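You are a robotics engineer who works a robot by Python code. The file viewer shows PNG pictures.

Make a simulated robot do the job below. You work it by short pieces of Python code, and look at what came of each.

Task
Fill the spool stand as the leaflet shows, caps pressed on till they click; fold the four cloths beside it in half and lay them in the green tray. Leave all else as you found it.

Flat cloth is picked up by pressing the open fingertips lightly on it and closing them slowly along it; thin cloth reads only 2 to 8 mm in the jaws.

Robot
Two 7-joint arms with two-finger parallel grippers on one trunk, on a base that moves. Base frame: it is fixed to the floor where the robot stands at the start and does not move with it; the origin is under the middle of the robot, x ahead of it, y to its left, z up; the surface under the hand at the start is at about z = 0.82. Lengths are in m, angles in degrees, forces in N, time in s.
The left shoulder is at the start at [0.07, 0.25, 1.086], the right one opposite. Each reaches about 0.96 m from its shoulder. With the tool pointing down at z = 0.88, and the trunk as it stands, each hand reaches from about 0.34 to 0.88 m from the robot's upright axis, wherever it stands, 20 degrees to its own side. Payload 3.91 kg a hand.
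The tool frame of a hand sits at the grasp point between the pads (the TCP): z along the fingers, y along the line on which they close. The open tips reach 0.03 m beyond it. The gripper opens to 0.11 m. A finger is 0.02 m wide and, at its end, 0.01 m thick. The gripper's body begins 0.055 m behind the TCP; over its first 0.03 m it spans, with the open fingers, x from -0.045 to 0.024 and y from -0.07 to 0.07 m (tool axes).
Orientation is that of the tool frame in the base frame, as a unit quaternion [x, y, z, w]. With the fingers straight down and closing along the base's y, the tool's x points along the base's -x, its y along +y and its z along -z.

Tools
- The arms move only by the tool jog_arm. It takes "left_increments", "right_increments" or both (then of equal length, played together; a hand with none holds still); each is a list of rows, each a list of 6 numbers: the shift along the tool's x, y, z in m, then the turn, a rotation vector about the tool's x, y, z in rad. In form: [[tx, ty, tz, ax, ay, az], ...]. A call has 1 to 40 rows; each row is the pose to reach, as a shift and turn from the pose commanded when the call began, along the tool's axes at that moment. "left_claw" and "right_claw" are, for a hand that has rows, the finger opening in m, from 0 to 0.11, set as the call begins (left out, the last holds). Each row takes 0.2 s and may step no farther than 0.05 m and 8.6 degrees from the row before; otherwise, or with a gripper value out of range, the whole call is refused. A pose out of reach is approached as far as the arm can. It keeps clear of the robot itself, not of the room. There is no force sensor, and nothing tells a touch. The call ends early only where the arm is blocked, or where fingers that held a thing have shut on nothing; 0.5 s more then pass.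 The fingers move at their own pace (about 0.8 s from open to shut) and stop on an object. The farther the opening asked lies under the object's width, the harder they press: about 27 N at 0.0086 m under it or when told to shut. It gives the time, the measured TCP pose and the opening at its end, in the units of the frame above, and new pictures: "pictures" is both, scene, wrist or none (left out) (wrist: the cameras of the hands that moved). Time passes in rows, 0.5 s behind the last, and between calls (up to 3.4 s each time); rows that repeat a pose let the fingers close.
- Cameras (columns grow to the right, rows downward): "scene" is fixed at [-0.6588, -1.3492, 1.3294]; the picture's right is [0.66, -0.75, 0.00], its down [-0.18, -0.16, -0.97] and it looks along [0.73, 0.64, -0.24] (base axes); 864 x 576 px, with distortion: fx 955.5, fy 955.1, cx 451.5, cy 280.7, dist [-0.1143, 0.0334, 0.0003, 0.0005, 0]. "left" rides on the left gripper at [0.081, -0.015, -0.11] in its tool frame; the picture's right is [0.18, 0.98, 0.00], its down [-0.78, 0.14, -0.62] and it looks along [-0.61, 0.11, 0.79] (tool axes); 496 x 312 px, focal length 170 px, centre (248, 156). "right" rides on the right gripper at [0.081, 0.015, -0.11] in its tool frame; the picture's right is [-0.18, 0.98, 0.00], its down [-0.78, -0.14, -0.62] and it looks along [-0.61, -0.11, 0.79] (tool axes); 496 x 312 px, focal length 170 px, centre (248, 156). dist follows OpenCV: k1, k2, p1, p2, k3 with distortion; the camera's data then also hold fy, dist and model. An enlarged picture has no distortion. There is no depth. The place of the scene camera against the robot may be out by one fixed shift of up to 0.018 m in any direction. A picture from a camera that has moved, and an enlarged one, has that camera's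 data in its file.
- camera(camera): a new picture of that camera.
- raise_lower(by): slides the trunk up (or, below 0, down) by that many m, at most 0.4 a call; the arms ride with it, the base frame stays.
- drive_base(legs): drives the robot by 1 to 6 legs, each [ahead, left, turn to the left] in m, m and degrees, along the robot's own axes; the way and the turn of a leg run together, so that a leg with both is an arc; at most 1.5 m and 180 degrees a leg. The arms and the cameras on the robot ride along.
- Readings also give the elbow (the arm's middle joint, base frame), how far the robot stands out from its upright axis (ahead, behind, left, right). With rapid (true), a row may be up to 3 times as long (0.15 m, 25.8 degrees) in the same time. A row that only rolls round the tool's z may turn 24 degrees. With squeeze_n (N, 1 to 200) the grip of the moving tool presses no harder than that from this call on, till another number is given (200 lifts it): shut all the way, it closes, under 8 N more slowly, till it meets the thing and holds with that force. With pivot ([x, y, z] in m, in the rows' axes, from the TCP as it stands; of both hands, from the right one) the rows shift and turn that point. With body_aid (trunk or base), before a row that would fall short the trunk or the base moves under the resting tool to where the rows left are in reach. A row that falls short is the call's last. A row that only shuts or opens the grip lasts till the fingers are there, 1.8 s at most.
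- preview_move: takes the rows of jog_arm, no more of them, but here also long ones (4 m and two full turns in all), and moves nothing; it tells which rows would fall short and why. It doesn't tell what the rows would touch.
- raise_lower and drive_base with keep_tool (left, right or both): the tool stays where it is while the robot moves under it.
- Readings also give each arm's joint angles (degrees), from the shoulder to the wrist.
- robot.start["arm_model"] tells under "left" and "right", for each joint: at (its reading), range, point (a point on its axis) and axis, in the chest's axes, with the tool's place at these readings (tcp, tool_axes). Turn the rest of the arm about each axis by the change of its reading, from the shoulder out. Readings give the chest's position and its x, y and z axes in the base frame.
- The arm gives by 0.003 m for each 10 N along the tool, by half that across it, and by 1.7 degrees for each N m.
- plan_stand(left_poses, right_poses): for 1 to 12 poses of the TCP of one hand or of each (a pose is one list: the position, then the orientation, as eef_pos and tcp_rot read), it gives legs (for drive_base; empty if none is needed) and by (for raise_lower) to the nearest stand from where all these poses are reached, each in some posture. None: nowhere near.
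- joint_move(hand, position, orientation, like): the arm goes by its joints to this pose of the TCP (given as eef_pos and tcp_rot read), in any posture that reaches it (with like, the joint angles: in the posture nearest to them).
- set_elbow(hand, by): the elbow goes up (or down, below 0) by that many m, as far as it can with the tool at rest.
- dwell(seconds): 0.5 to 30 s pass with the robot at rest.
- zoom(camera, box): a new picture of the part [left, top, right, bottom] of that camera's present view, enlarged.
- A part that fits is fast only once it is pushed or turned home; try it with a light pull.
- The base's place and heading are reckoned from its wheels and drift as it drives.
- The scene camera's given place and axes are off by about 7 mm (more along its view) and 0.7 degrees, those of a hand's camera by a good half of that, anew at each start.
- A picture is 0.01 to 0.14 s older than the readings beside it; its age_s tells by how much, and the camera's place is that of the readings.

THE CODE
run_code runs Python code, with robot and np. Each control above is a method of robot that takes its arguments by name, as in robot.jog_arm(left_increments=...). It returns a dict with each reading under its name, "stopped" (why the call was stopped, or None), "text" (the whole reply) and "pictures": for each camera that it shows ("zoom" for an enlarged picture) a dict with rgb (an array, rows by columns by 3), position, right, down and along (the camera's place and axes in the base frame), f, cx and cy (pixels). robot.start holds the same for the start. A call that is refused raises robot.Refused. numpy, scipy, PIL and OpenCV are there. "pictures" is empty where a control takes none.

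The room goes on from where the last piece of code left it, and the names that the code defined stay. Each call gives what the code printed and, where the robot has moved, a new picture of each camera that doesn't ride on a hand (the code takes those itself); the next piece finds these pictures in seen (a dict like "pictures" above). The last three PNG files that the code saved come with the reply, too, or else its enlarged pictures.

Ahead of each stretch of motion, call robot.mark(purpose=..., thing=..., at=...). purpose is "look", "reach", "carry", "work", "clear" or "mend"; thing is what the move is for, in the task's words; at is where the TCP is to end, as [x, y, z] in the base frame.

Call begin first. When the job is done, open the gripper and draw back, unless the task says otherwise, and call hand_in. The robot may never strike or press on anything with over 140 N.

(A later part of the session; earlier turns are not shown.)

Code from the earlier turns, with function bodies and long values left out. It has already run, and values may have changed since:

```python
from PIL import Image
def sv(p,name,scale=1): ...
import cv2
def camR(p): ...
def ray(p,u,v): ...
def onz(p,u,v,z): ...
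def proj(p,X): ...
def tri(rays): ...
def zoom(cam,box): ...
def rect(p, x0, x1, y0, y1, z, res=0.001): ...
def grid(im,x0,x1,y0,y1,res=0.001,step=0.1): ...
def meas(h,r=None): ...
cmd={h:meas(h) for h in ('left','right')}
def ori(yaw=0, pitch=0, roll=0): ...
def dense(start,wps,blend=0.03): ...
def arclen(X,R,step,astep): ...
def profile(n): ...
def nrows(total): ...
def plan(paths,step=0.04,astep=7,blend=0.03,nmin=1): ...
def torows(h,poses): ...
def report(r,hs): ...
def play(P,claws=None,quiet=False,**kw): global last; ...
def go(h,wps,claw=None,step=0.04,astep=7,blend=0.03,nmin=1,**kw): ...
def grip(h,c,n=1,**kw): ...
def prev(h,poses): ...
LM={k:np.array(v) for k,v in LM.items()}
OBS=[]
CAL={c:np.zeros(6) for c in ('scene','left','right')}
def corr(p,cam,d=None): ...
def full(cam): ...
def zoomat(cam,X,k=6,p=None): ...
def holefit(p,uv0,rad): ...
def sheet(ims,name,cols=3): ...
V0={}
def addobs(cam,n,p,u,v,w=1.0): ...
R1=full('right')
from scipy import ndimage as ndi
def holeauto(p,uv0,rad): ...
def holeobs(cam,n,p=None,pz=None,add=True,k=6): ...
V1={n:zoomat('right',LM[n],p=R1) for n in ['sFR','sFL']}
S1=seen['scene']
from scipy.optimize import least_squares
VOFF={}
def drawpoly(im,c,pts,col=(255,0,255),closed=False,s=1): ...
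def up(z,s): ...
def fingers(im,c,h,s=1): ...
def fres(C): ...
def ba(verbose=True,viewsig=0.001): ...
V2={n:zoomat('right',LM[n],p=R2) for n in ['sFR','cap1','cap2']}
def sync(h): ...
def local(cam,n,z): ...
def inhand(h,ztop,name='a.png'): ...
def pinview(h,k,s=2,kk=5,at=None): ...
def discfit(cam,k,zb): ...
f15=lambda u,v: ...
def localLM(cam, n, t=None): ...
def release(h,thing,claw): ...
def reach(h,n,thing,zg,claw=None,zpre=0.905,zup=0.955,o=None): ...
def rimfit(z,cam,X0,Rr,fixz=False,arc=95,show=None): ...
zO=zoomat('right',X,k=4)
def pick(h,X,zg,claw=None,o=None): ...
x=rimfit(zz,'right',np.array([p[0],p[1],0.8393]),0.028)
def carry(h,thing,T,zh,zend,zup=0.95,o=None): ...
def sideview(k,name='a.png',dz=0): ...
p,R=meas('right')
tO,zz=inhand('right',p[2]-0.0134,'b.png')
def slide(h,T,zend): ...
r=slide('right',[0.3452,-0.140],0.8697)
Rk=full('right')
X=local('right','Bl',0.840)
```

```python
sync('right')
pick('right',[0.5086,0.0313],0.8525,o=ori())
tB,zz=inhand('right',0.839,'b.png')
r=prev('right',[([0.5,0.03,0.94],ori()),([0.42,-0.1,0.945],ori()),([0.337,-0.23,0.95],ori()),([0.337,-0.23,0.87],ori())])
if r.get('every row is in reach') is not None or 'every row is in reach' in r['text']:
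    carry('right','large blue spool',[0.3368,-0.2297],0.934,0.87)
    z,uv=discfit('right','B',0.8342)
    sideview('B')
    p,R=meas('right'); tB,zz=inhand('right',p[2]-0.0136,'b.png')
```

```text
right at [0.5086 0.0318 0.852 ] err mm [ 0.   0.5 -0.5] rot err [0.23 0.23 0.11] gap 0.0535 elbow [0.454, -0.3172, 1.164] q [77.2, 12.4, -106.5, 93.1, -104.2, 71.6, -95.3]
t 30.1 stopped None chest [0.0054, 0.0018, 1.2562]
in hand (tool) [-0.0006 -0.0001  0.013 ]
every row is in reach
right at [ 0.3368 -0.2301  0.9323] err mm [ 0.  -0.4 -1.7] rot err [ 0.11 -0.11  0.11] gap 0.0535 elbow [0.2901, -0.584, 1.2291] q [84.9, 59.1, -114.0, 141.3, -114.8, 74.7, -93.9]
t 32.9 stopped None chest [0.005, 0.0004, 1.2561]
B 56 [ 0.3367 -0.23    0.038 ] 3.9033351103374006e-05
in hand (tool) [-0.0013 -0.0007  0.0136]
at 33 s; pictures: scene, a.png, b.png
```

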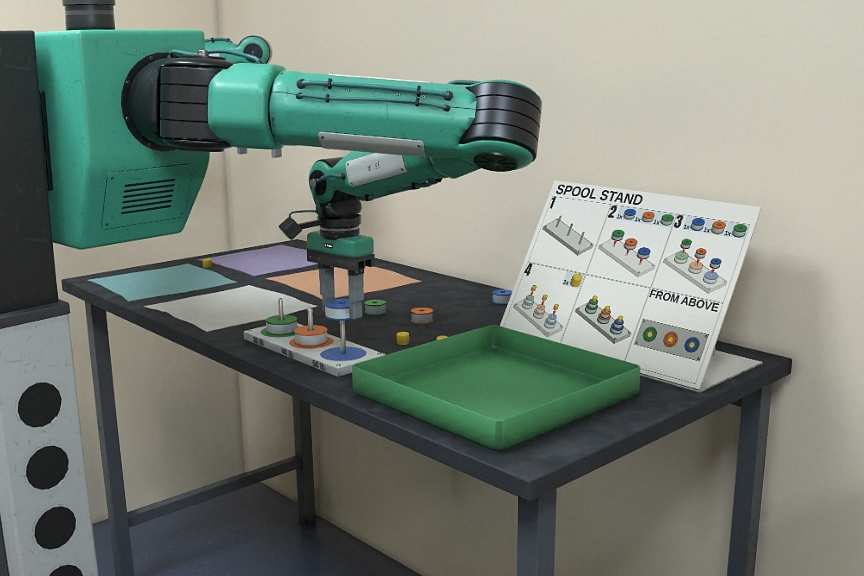

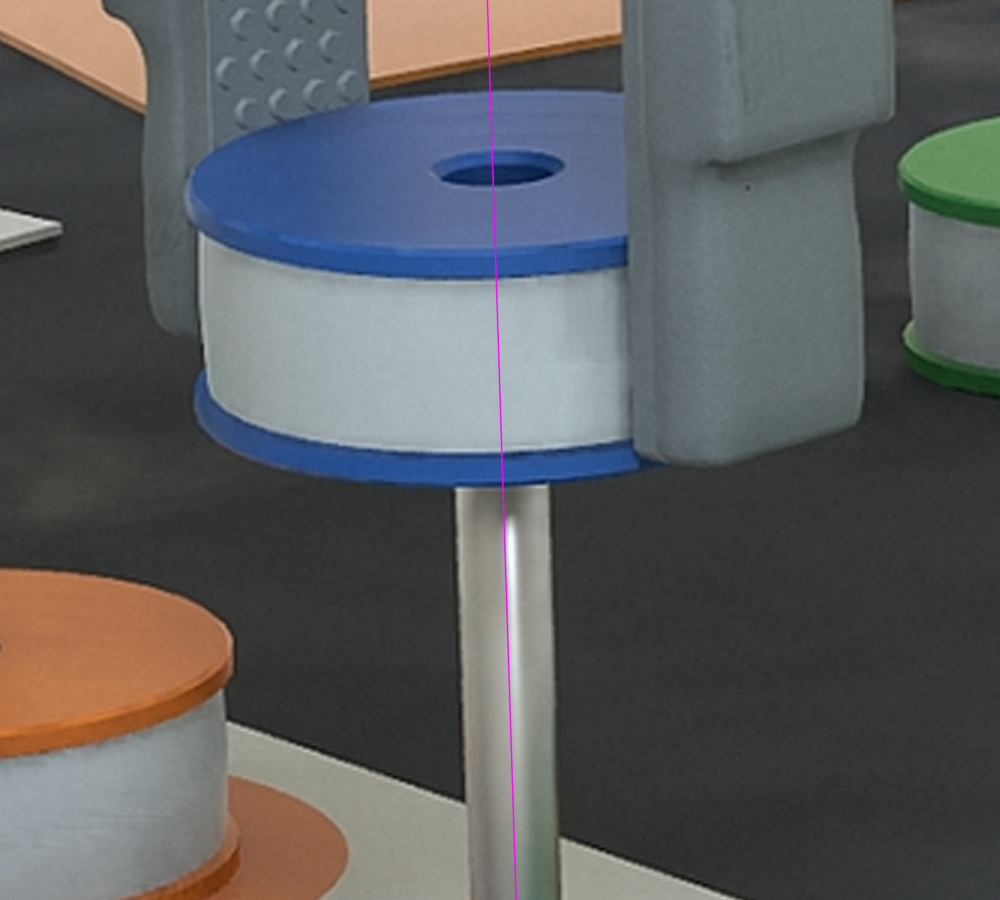

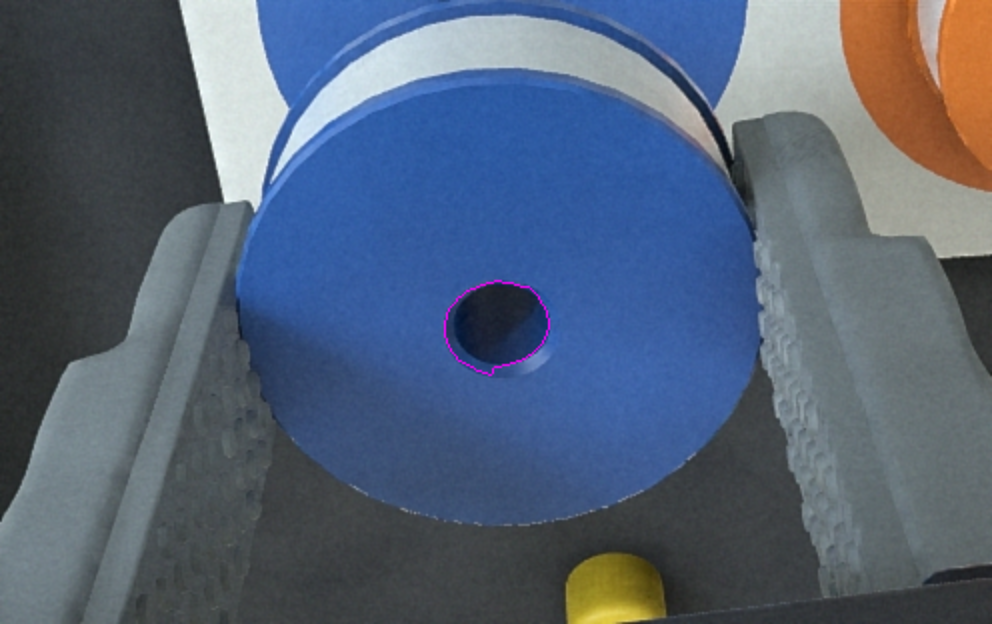

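```python
r=slide('right',[0.3359,-0.2294],0.8705)
assert abs(meas('right')[0][2]-0.8692)<0.002 and not r['stopped']
sv(zoomat('scene',LM['bB']+[0,0,0.03]),'b.png')
release('right','large blue spool',0.068)
reach('right','Gs','small green spool',0.852,zup=0.95)
Rk=full('right')
sheet([holeobs('right','Gs',Rk,k=4)],'a.png',1)
X=local('right','Gs',0.840); print(X)
rimfit(zoomat('right',X,k=4),'right',X-[0,0,0.0000],0.021,True)
```

```text
right at [ 0.335  -0.2296  0.8694] err mm [-0.9 -0.2 -1.1] rot err [ 0.   -0.23  0.11] gap 0.0535 elbow [0.2979, -0.5742, 1.1951] q [77.0, 56.5, -116.9, 136.0, -124.2, 70.5, -92.7]
t 34.8 stopped None chest [0.0047, -0.0, 1.2561]
right at [ 0.5843 -0.0511  0.9046] err mm [-0.6  0.5 -0.4] rot err [ 0.   -0.11  0.11] gap 0.0675 elbow [0.4449, -0.3811, 1.2039] q [82.7, 21.8, -103.8, 90.9, -97.7, 73.5, -109.1]
t 38.4 stopped None chest [0.0054, 0.0011, 1.2562]
[ 0.585 -0.054  0.84 ]
rim 80 [ 0.5856 -0.0538  0.0211] res mm 0.04
at 38 s; pictures: scene, b.png, a.png
```

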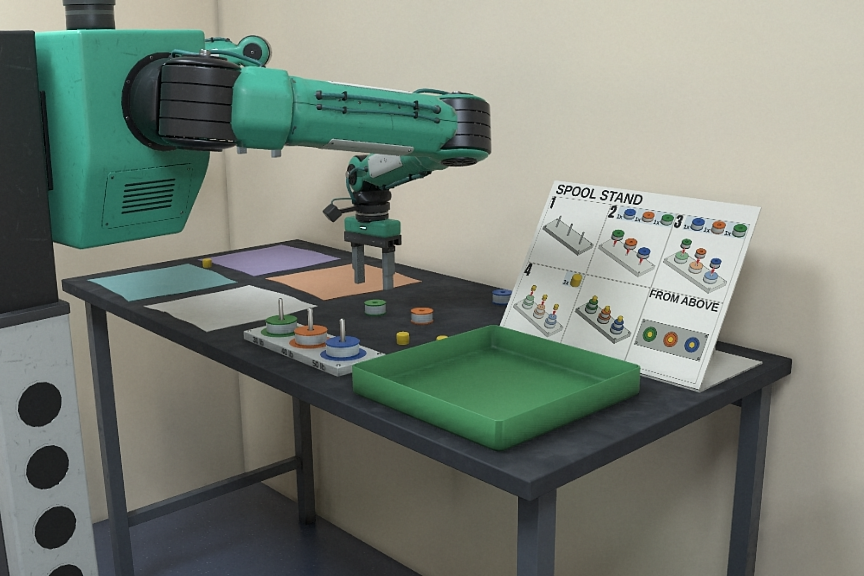

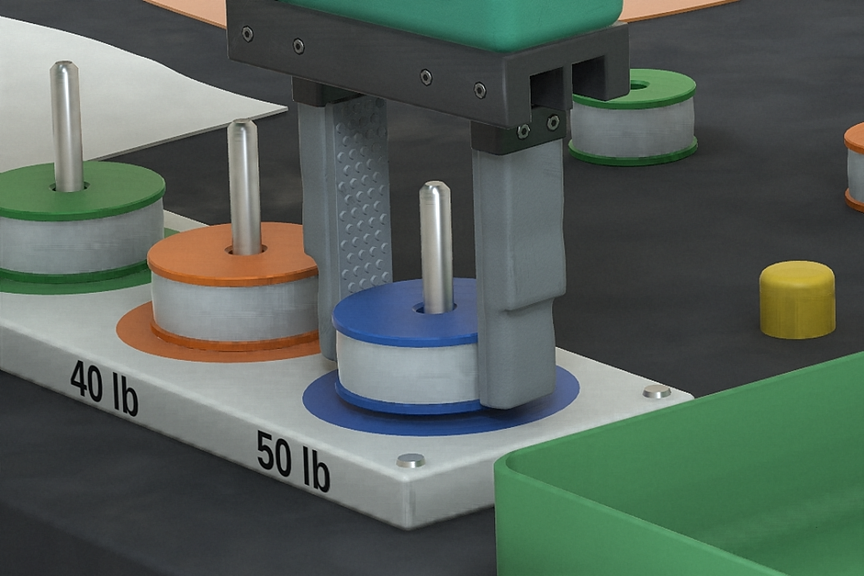

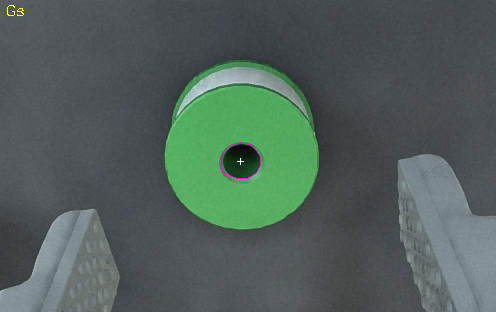

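```python
def discfit(cam,k,zb,arc=180):
    z=zoomat(cam,LM['b'+k],k=3); c=corr(z,cam); im=np.asarray(z['rgb']).astype('float32')
    sat=cv2.GaussianBlur((im.max(2)-im.min(2))/(im.max(2)+1),(0,0),0.6)
    pts=[]; d=c['position']-LM['b'+k]; a0=np.arctan2(d[1],d[0]); X0=np.array([*LM['b'+k][:2],zb])
    for a in a0+np.radians(np.linspace(-arc,arc,90)):
        rr=np.linspace(0.033,0.044,111); X=X0+np.stack([rr*np.cos(a),rr*np.sin(a),0*rr],1); uv=proj(c,X)
        if uv.min()<2 or uv[:,0].max()>493 or uv[:,1].max()>309: continue
        s=ndi.map_coordinates(sat,[uv[:,1],uv[:,0]],order=1)
        if s[:10].mean()<0.35 or s[-10:].mean()>0.17: continue
        i=np.argmax(s<(s[:10].mean()+s[-10:].mean())/2); pts.append(onz(c,*uv[i],zb)[:2])
    pts=np.array(pts); f=least_squares(lambda x:np.linalg.norm(pts-x[:2],axis=1)-x[2],[*LM['b'+k][:2],0.038],loss='soft_l1',f_scale=0.0001)
    print('disc',k,len(pts),f.x,round(np.abs(f.fun).mean()*1000,3)); return f.x
pick('right',[0.586,-0.0543],0.852)
t,zz=inhand('right',0.839,'b.png')
carry('right','small green spool',[0.3545+t[0]+0.0003,-0.0504],0.935,0.892)
discfit('right','G',0.8342,95)
sideview('G')
p,R=meas('right'); t,zz=inhand('right',p[2]-t[2],'b.png')
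```

```text
right at [ 0.586  -0.0544  0.8511] err mm [ 0.  -0.1 -0.9] rot err [0.23 0.34 0.11] gap 0.0407 elbow [0.4431, -0.3719, 1.178] q [79.0, 20.5, -106.6, 86.7, -99.7, 69.0, -110.6]
t 40.6 stopped None chest [0.0054, 0.0013, 1.2561]
in hand (tool) [0.0006 0.0001 0.0121]
right at [ 0.3545 -0.0499  0.9342] err mm [-0.9  0.5 -0.8] rot err [0.23 0.   0.  ] gap 0.0407 elbow [0.4378, -0.4021, 1.2101] q [83.7, 25.0, -108.1, 129.3, -108.2, 77.7, -72.8]
t 43.0 stopped None chest [0.0051, 0.0011, 1.2558]
disc G 90 [ 0.3545 -0.0501  0.038 ] 0.042
in hand (tool) [-0.0001 -0.0006  0.0121]
at 43 s; pictures: scene, a.png, b.png
```

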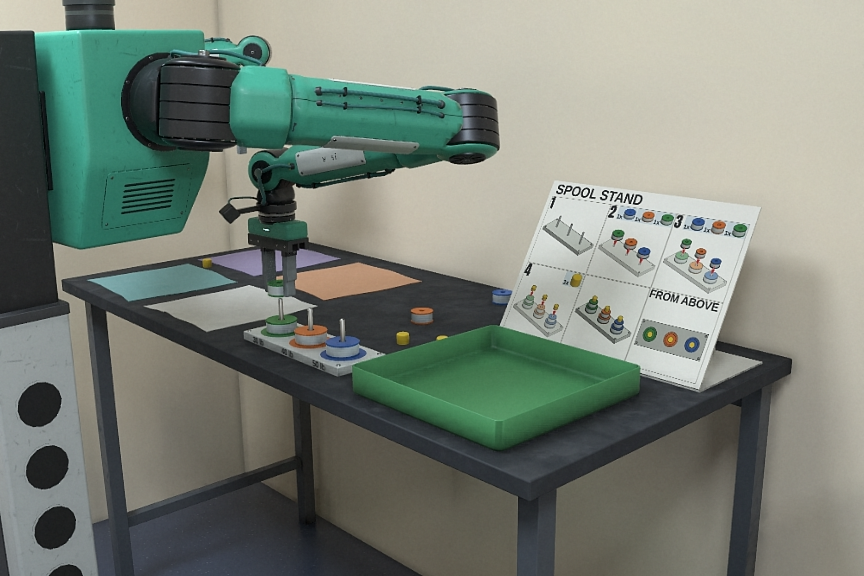

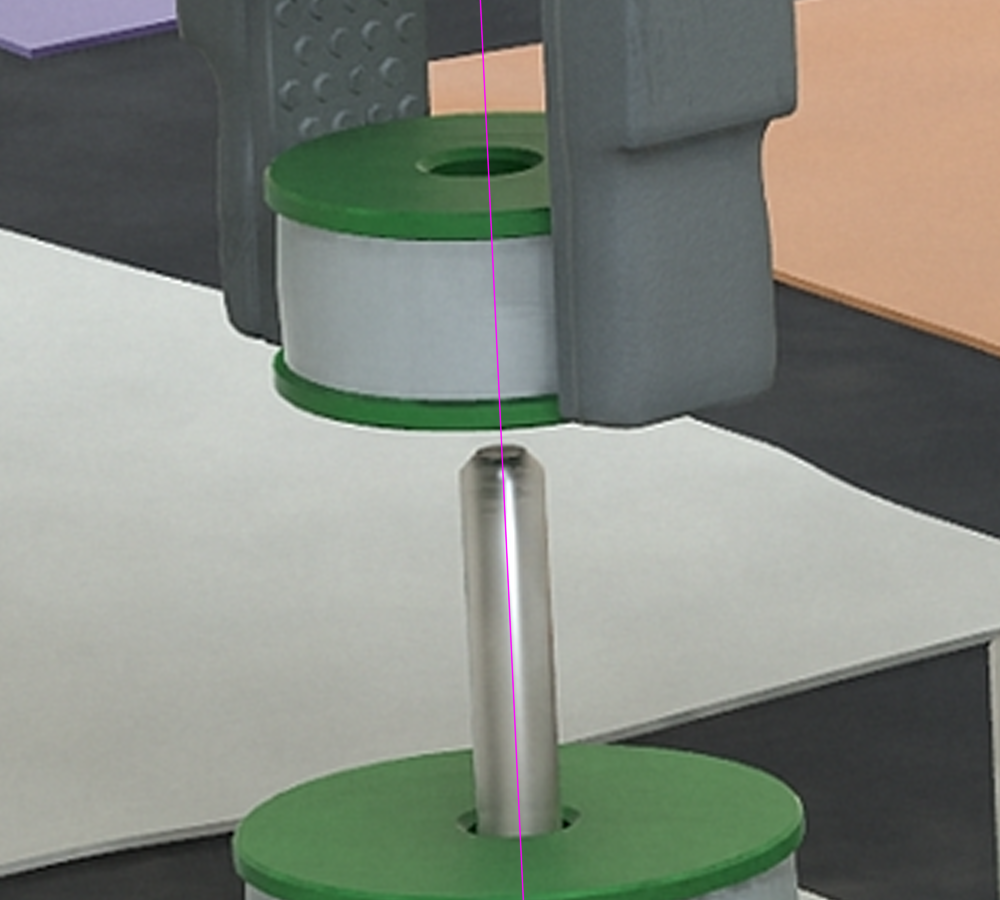

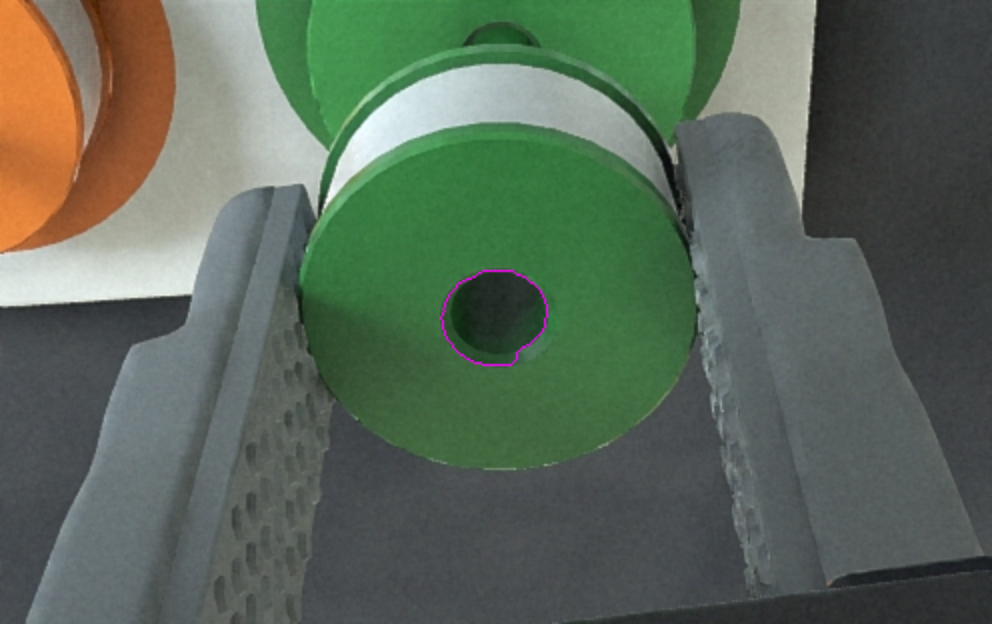

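```python
r=slide('right',[0.3557,-0.0508],0.8915)
assert abs(meas('right')[0][2]-0.8907)<0.002 and not r['stopped']
sv(zoomat('scene',LM['bG']+[0,0,0.04]),'b.png')
release('right','small green spool',0.06)
reach('right','Os','small orange spool',0.852,zup=0.95)
Rk=full('right')
sheet([holeobs('right','Os',Rk,k=4)],'a.png',1)
X=local('right','Os',0.840); print(X)
rimfit(zoomat('right',X,k=4),'right',X,0.021,True)
```

```text
right at [ 0.3559 -0.0506  0.8907] err mm [ 0.2  0.2 -0.8] rot err [ 0.23 -0.11  0.  ] gap 0.0407 elbow [0.4341, -0.399, 1.1819] q [79.7, 24.5, -111.4, 126.1, -113.7, 75.4, -73.5]
t 44.6 stopped None chest [0.0049, 0.0012, 1.2558]
right at [ 0.5994 -0.1618  0.9043] err mm [-1.1  0.1 -0.7] rot err [0.23 0.   0.  ] gap 0.0598 elbow [0.4089, -0.46, 1.219] q [84.6, 34.3, -106.3, 93.9, -96.1, 70.8, -118.8]
t 47.6 stopped None chest [0.0053, 0.0007, 1.2559]
[ 0.5999 -0.1643  0.84  ]
rim 80 [ 0.6004 -0.1643  0.0211] res mm 0.038
at 48 s; pictures: scene, b.png, a.png
```

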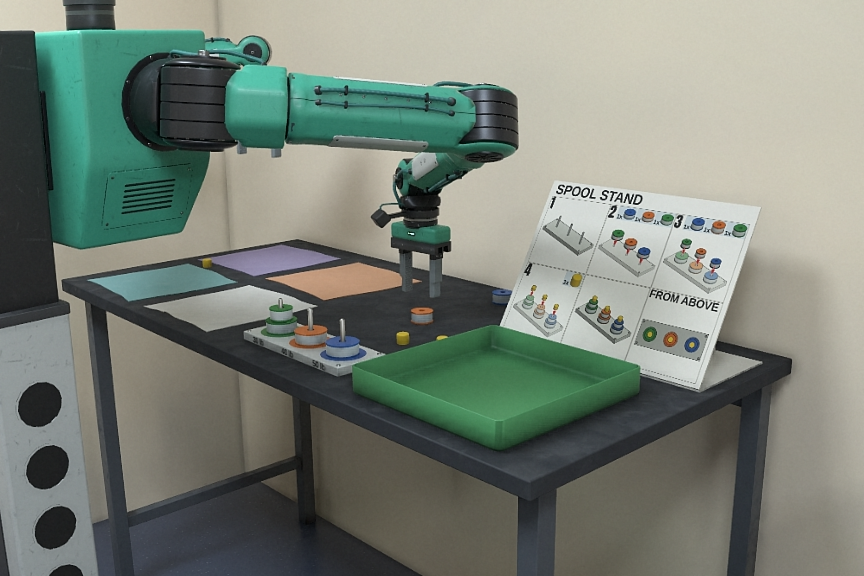

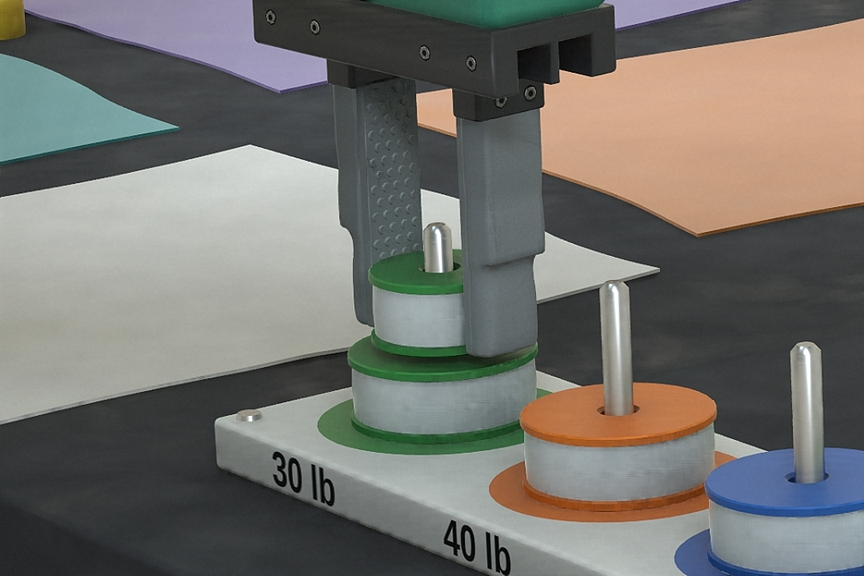

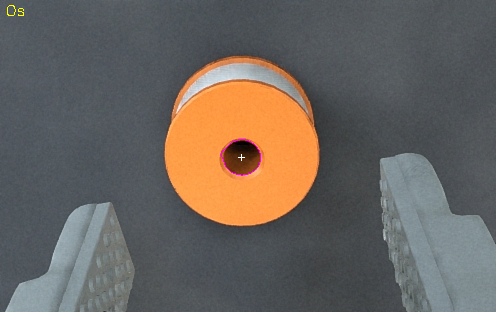

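```python
pick('right',[0.6008,-0.1644],0.852)
t,zz=inhand('right',0.839,'b.png')
carry('right','small orange spool',[0.3456+t[0],-0.1403],0.935,0.892)
discfit('right','O',0.8342,95)
sideview('O')
p,R=meas('right'); t,zz=inhand('right',p[2]-t[2],'b.png'); print(cmd['right'][0])
```

```text
right at [ 0.6002 -0.1644  0.8507] err mm [-0.6  0.  -1.3] rot err [0.11 0.11 0.  ] gap 0.0398 elbow [0.41, -0.4501, 1.1902] q [80.0, 32.8, -107.7, 89.8, -99.1, 67.0, -119.7]
t 49.7 stopped None chest [0.0054, 0.0009, 1.2562]
in hand (tool) [-0.0006 -0.0002  0.0117]
right at [ 0.3445 -0.1409  0.9336] err mm [-0.5 -0.6 -1.4] rot err [ 0.11  0.   -0.11] gap 0.0398 elbow [0.381, -0.4991, 1.2162] q [83.7, 41.0, -110.8, 137.2, -112.2, 76.9, -80.3]
t 52.2 stopped None chest [0.005, 0.0006, 1.2569]
disc O 90 [ 0.3454 -0.1401  0.038 ] 0.037
in hand (tool) [-0.001  -0.0005  0.0117]
[ 0.345  -0.1403  0.935 ]
at 52 s; pictures: scene, a.png, b.png
```

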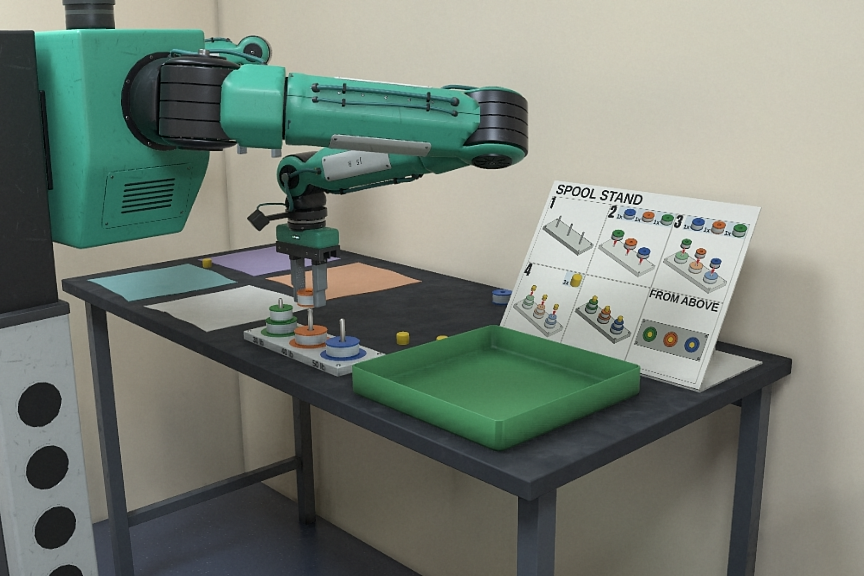

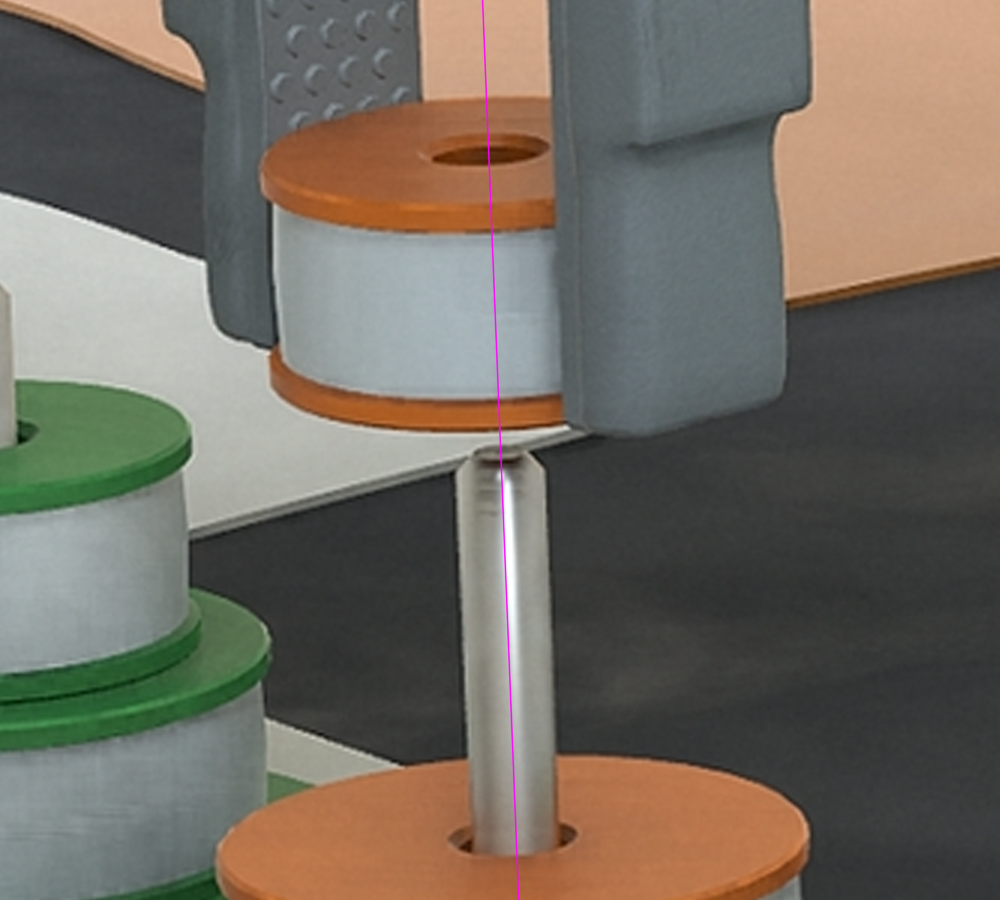

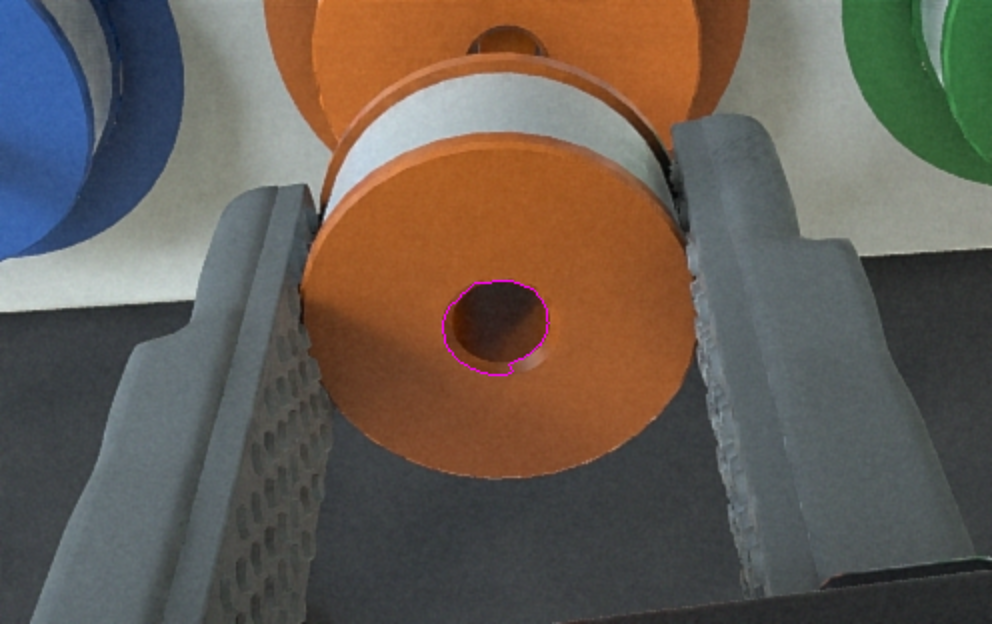

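```python
r=slide('right',[0.345,-0.1399],0.8915)
assert abs(meas('right')[0][2]-0.8903)<0.002 and not r['stopped']
sv(zoomat('scene',LM['bO']+[0,0,0.04]),'b.png')
cS=corr(S1,'scene'); cR=corr(R1,'right')
print('bottom left',onz(cR,206,119,0.82),'bottom right',onz(cR,86.5,127,0.82),onz(cS,699,392,0.82))
print('top right',tri([ray(cS,761,206),ray(cR,54,219.5)]))
TR=tri([ray(cS,761,206),ray(cR,54,219.5)])[0]
print('top left',onz(cS,555.5,181,TR[2]))
print('wall? table far edge',onz(cR,253,170,0.82))
```

```text
right at [ 0.3447 -0.1399  0.8908] err mm [-0.3  0.  -0.7] rot err [ 0.    0.   -0.11] gap 0.0398 elbow [0.3808, -0.493, 1.1891] q [79.0, 40.0, -113.5, 133.8, -118.4, 74.8, -80.4]
t 53.6 stopped None chest [0.0049, 0.0005, 1.2569]
bottom left [ 0.6273 -0.3247  0.82  ] bottom right [ 0.583  -0.7438  0.82  ] [ 0.5864 -0.7434  0.82  ]
top right (array([ 0.7348, -0.7561,  1.0839]), [0.0027414145602693393, 0.002741414560269688])
top left [ 0.7724 -0.3417  1.0839]
wall? table far edge [ 0.8868 -0.2051  0.82  ]
at 54 s; pictures: scene, b.png
```

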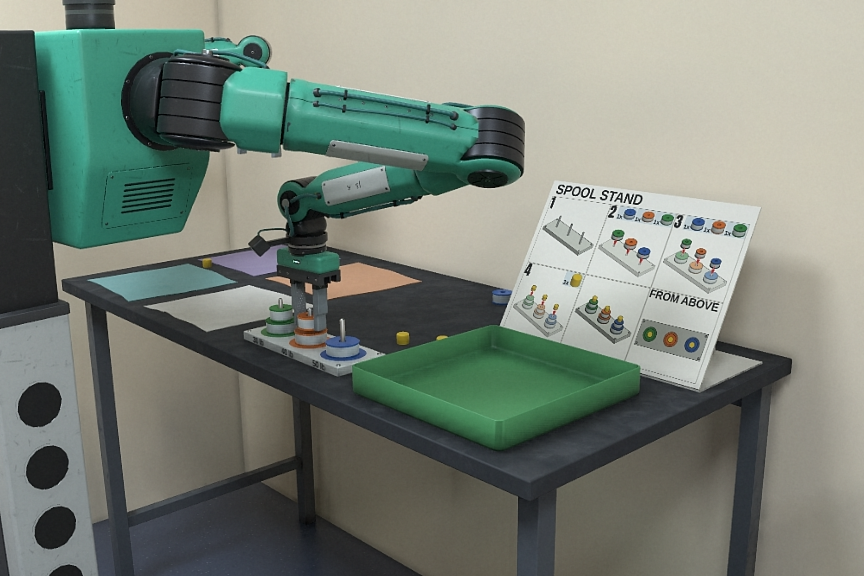

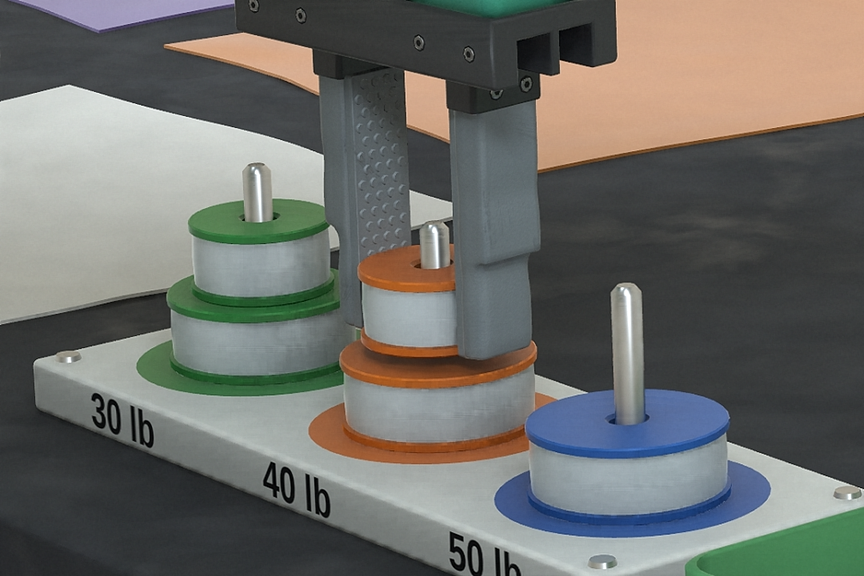

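```python
release('right','small orange spool',0.06)
reach('right','Bs','small blue spool',0.852,zup=0.95)
Rk=full('right'); sv(Rk,'r.png',2)
sheet([holeobs('right','Bs',Rk,k=4)],'a.png',1)
X=local('right','Bs',0.840); print(X)
zb=zoomat('right',X,k=4)
rimfit(zb,'right',X,0.021,True); rimfit(zb,'right',X,0.021)
r=prev('right',[([X[0],X[1],0.851],ori())])
```

```text
right at [ 0.8081 -0.1929  0.9044] err mm [-0.7 -0.8 -0.6] rot err [-0.11 -0.11 -0.11] gap 0.0598 elbow [0.4611, -0.3061, 1.1869] q [80.4, 10.8, -99.8, 31.9, -85.3, 75.5, -158.6]
t 58.5 stopped None chest [0.0061, 0.0013, 1.2562]
[ 0.8072 -0.1968  0.84  ]
rim 80 [ 0.8079 -0.1968  0.0212] res mm 0.033
rim 80 [ 0.8071 -0.1966  0.8418] res mm 0.032
every row is in reach
at 58 s; pictures: scene, r.png, a.png
```

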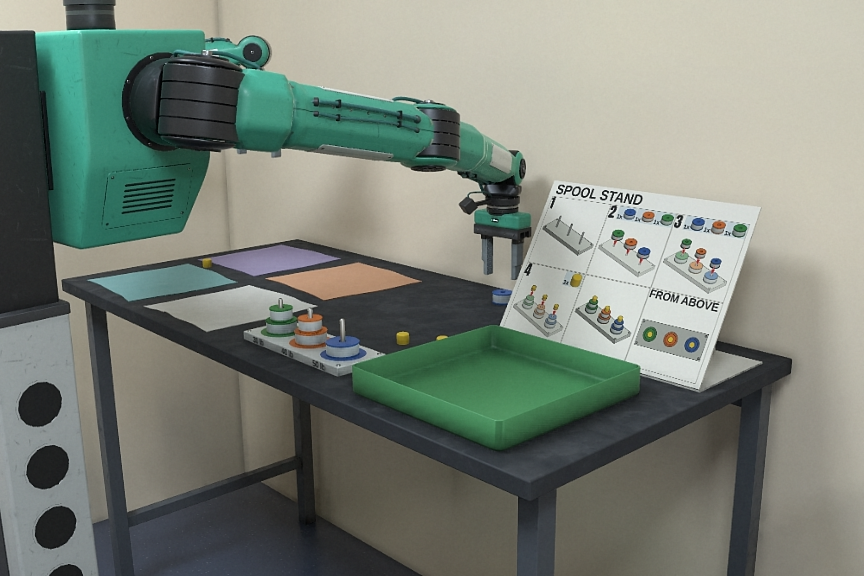

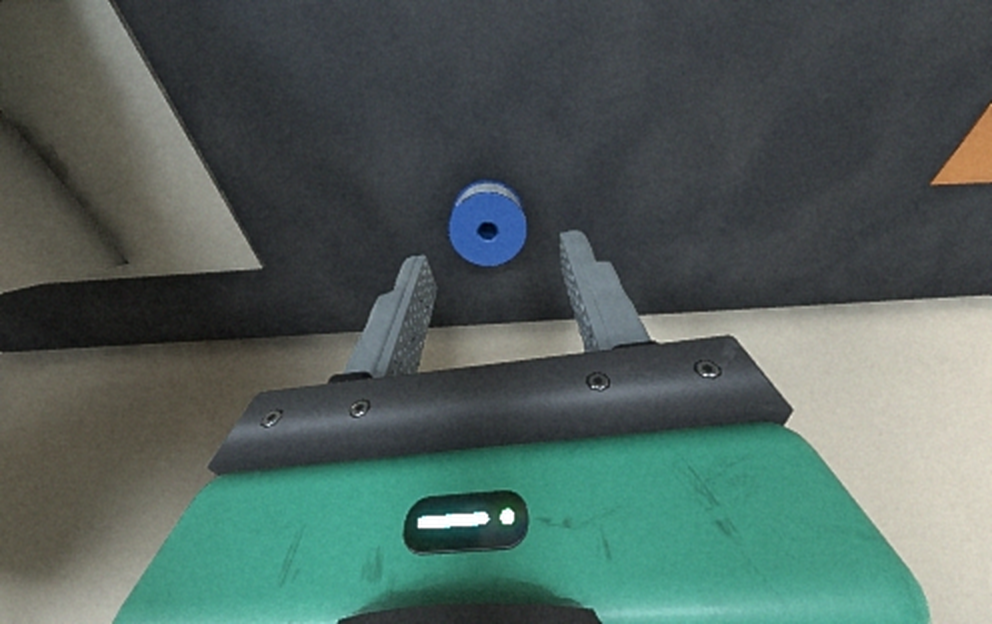

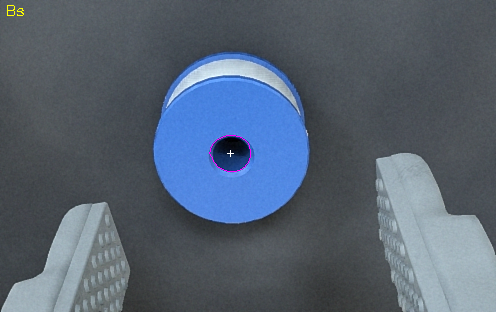

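```python
pick('right',[0.8078,-0.1962],0.853)
t,zz=inhand('right',0.840,'b.png')
carry('right','small blue spool',[0.3369+t[0]+0.0003,-0.2296],0.936,0.892)
discfit('right','B',0.8342,95)
sideview('B')
p,R=meas('right'); t,zz=inhand('right',p[2]-t[2],'b.png'); print(cmd['right'][0])
```

```text
right at [ 0.8079 -0.1964  0.8527] err mm [ 0.1 -0.2 -0.3] rot err [0. 0. 0.] gap 0.0407 elbow [0.457, -0.2728, 1.154] q [75.7, 6.2, -99.3, 21.3, -85.1, 72.5, -164.4]
t 61.4 stopped None chest [0.0062, 0.0018, 1.2562]
in hand (tool) [ 0.0001 -0.0001  0.0127]
right at [ 0.3364 -0.2298  0.9342] err mm [-0.9 -0.2 -1.8] rot err [0.23 0.11 0.  ] gap 0.0407 elbow [0.2901, -0.5838, 1.2289] q [84.8, 59.1, -113.7, 141.2, -114.3, 74.8, -94.0]
t 65.8 stopped None chest [0.0046, 0.0003, 1.2569]
disc B 90 [ 0.3366 -0.2299  0.0379] 0.036
in hand (tool) [-0.0002 -0.0007  0.0127]
[ 0.3373 -0.2296  0.936 ]
at 66 s; pictures: scene, a.png, b.png
```

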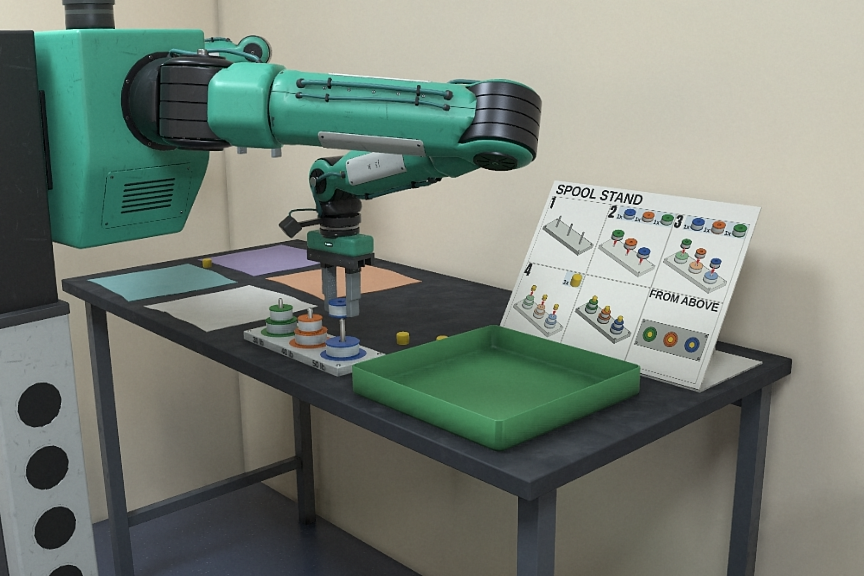

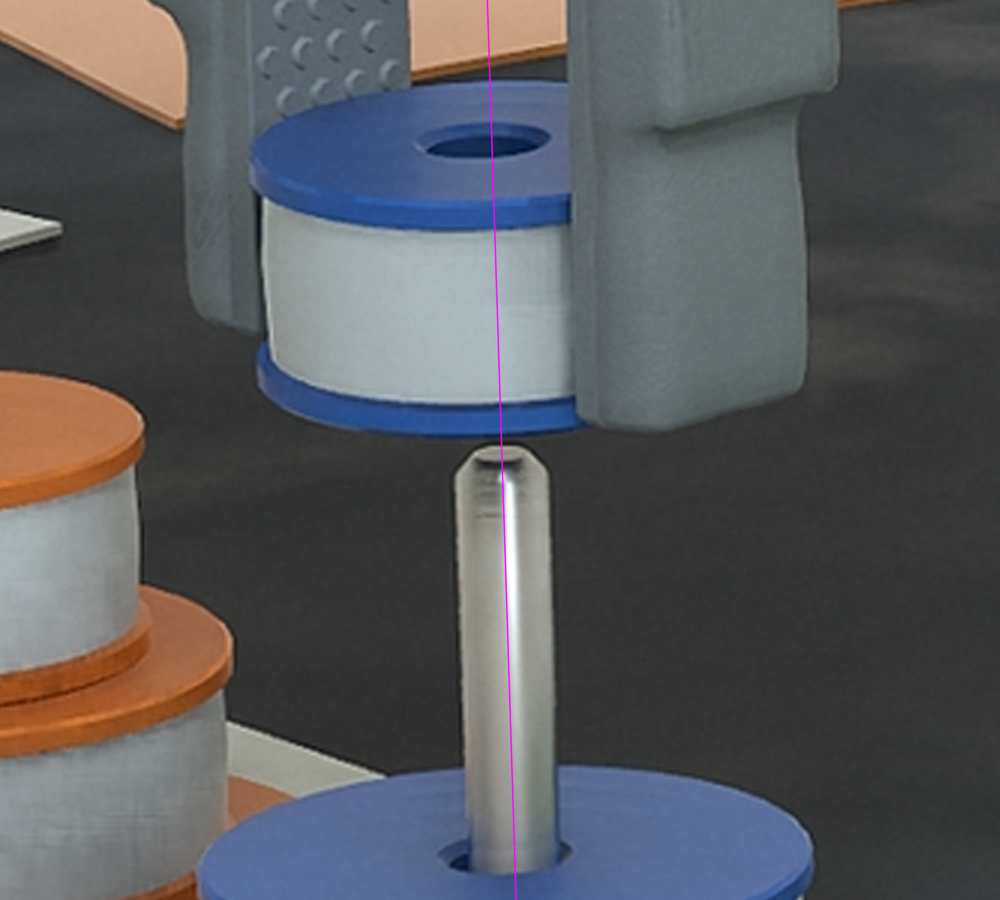

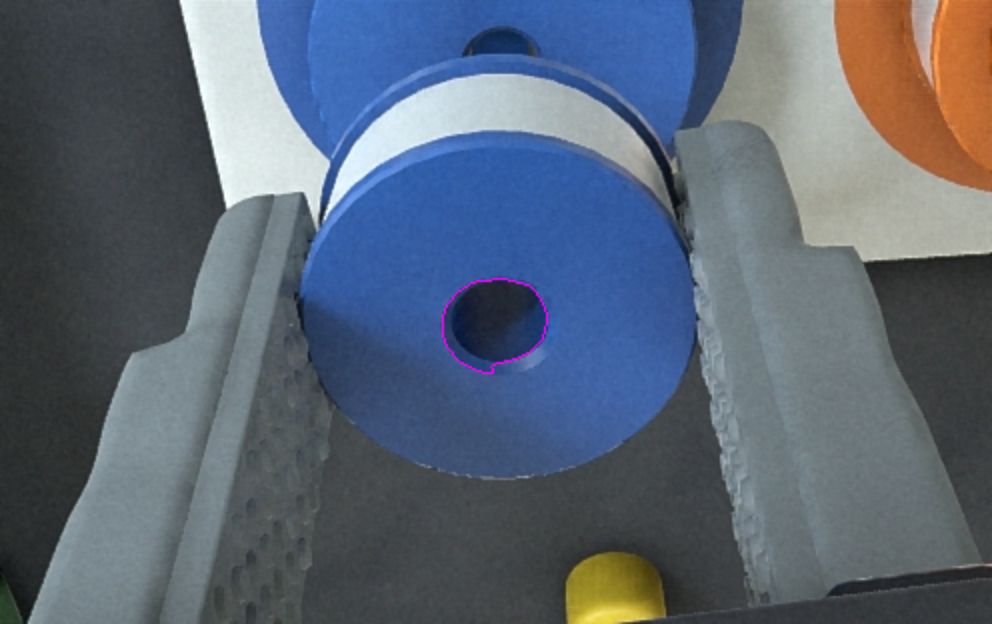

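```python
r=slide('right',[0.3378,-0.2299],0.8925)
assert abs(meas('right')[0][2]-0.8912)<0.002 and not r['stopped']
sv(zoomat('scene',LM['bB']+[0,0,0.04]),'b.png')
def capmask(z,uv0):
    im=cv2.GaussianBlur(np.asarray(z['rgb']).astype('float32'),(0,0),0.6)
    y=(np.minimum(im[...,0],im[...,1]*1.15)-im[...,2])/(im.max(2)+20)
    hue=(im[...,1]>0.72*im[...,0])&(im[...,0]>0.85*im[...,1])
    m=(y>0.3)&hue
    lab,n=ndi.label(ndi.binary_opening(m,iterations=2))
    yy,xx=np.nonzero(lab); i=np.argmin((xx-uv0[0])**2+(yy-uv0[1])**2)
    return ndi.binary_fill_holes(lab==lab[yy[i],xx[i]])
def caprays(z,cam,X,c=None):
    c=c or corr(z,cam); m=capmask(z,proj(c,X)[0])
    ct=max(cv2.findContours(cv2.resize(m.astype('uint8'),None,fx=2,fy=2,interpolation=cv2.INTER_NEAREST),cv2.RETR_EXTERNAL,cv2.CHAIN_APPROX_NONE)[0],key=len)[:,0]
    ct=ct[::max(1,len(ct)//120)]; uv=(ct+.5)/2-.5
    d=np.stack([(uv[:,0]-c['cx'])/c['f'],(uv[:,1]-c['cy'])/c['f'],np.ones(len(uv))],1)@camR(c)
    return np.array(c['position']),d/np.linalg.norm(d,axis=1)[:,None],uv
def capsdf(o,d,B,Rr,H,rf,axis=None):
    # least signed distance of each ray to a cap standing on B
    t0=d@(B+[0,0,H/2]-o); ts=t0[:,None]+np.linspace(-0.016,0.016,161)[None]
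    P=o+d[:,None]*ts[...,None]-B
    if axis is None: zz=P[...,2]; rr=np.hypot(P[...,0],P[...,1])
    else: zz=P@axis; rr=np.sqrt(np.maximum((P**2).sum(-1)-zz**2,0))
    a=rr-(Rr-rf); b=zz-(H-rf)
    top=np.hypot(np.maximum(a,0),np.maximum(b,0))+np.minimum(np.maximum(a,b),0)-rf
    a2=rr-(Rr-0.0005); b2=0.0005-zz
    bot=np.hypot(np.maximum(a2,0),np.maximum(b2,0))+np.minimum(np.maximum(a2,b2),0)-0.0005
    return np.where(zz>H/2,top,bot).min(1)
zs1=zoomat('scene',[0.479,-0.228,0.83])
views=[caprays(zs1,'scene',np.array([0.479,-0.228,0.83])),caprays(V2['cap1'],'right',np.array([0.479,-0.228,0.83]),corr(V2['cap1'],'right',CAL['right']+VOFF['right',5.8])),caprays(V0['right','cap1'],'right',np.array([0.479,-0.228,0.83]),corr(V0['right','cap1'],'right',CAL['right']+VOFF['right',0.0]))]
s=least_squares(lambda x:np.concatenate([capsdf(o,d,x[:3],*x[3:]) for o,d,_ in views]),[0.479,-0.228,0.818,0.011,0.019,0.003],x_scale=0.001,loss='soft_l1',f_scale=0.0003,diff_step=1e-4)
print(s.x,np.abs(s.fun).mean()*1000); CAP=s.x[3:]
def capfit(z,cam,X,zb,freez=False,c=None):
    o,d,uv=caprays(z,cam,np.array([X[0],X[1],zb+0.01]),c)
    s=least_squares(lambda x:capsdf(o,d,np.array([x[0],x[1],x[2] if freez else zb]),*CAP),[X[0],X[1],zb] if freez else X[:2],x_scale=0.001,loss='soft_l1',f_scale=0.0003,diff_step=1e-4)
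    print('cap',s.x,round(np.abs(s.fun).mean()*1000,3)); return s.x
LM['cap1']=np.array([*s.x[:2],0.828])
LM['cap2']=np.array([*capfit(V2['cap2'],'right',LM['cap2'],0.818),0.828])
LM['cap3']=np.array([*capfit(V1['cap3'],'left',LM['cap3'],0.818),0.828]); capfit(V0['left','cap3'],'left',LM['cap3'],0.818)
```

```text
right at [ 0.3371 -0.23    0.8908] err mm [-0.7 -0.1 -1.7] rot err [0.23 0.11 0.  ] gap 0.0407 elbow [0.295, -0.578, 1.2062] q [79.4, 57.5, -115.8, 137.6, -120.8, 71.8, -93.5]
t 67.4 stopped None chest [0.0047, 0.0003, 1.2569]
[ 0.4801 -0.2278  0.8182  0.0111  0.0181  0.0017] 0.15703835543717432
cap [ 0.5072 -0.2983] 1.142
cap [0.6128 0.5547] 0.33
cap [0.6127 0.5556] 0.237
at 67 s; pictures: scene, b.png
```

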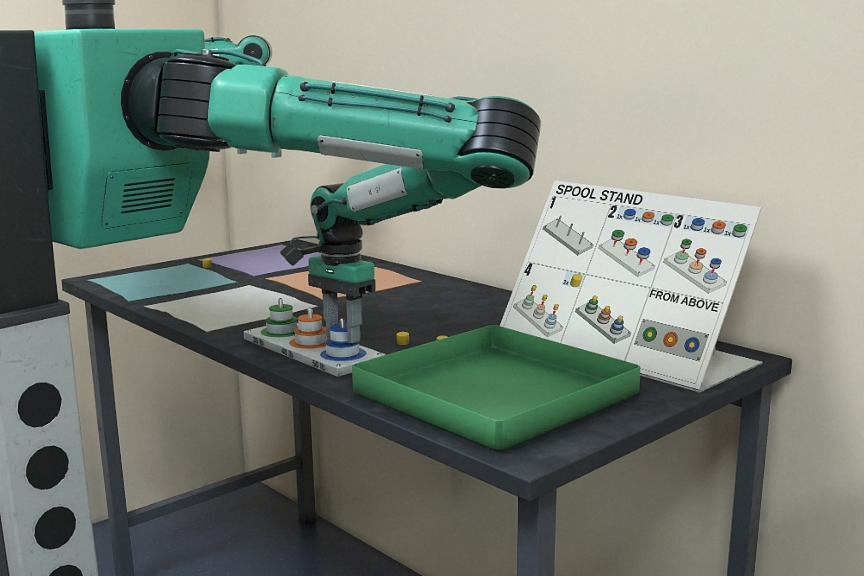

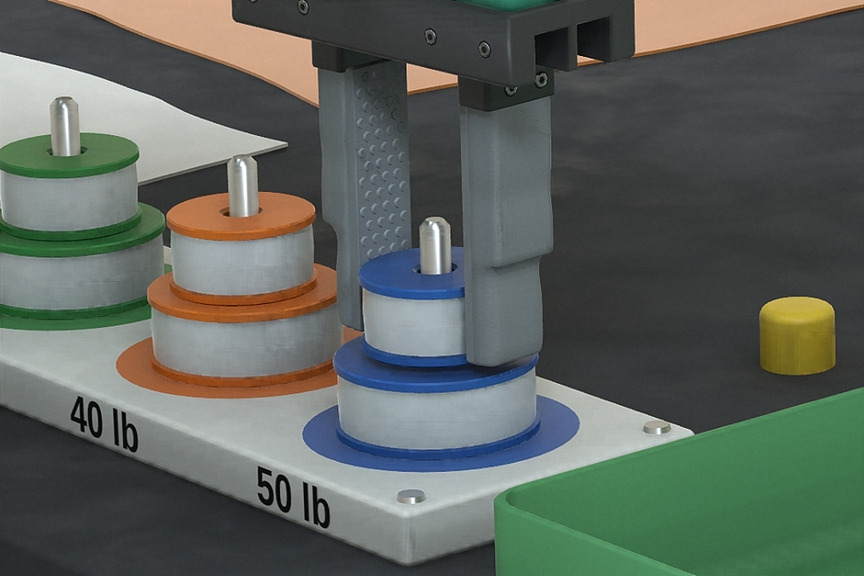

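```python
release('right','small blue spool',0.054)
reach('right','cap1','cap',0.851,zup=0.945,zpre=0.89)
zc1=zoomat('right',LM['cap1'],k=6); 
x=capfit(zc1,'right',LM['cap1'],0.818); capfit(zc1,'right',LM['cap1'],0.818,True)
zc2=zoomat('right',LM['cap2'],k=6); capfit(zc2,'right',LM['cap2'],0.818)
def capshow(z,cam,X):
    im=up(z,1); m=capmask(z,proj(corr(z,cam),X)[0]); im[m&~ndi.binary_erosion(m)]=(255,0,255); return im
sheet([capshow(zc1,'right',LM['cap1']),capshow(zc2,'right',LM['cap2'])],'a.png',2)
```

```text
right at [ 0.4803 -0.2276  0.8881] err mm [ 0.2  0.2 -1.9] rot err [0.23 0.11 0.  ] gap 0.0537 elbow [0.3401, -0.543, 1.221] q [83.8, 49.7, -111.4, 115.8, -105.9, 68.3, -110.1]
t 69.9 stopped None chest [0.0051, 0.0004, 1.2569]
cap [ 0.4795 -0.2292] 0.091
cap [ 0.4799 -0.2292  0.8173] 0.08
cap [ 0.5066 -0.2988] 1.886
at 70 s; pictures: scene, a.png
```

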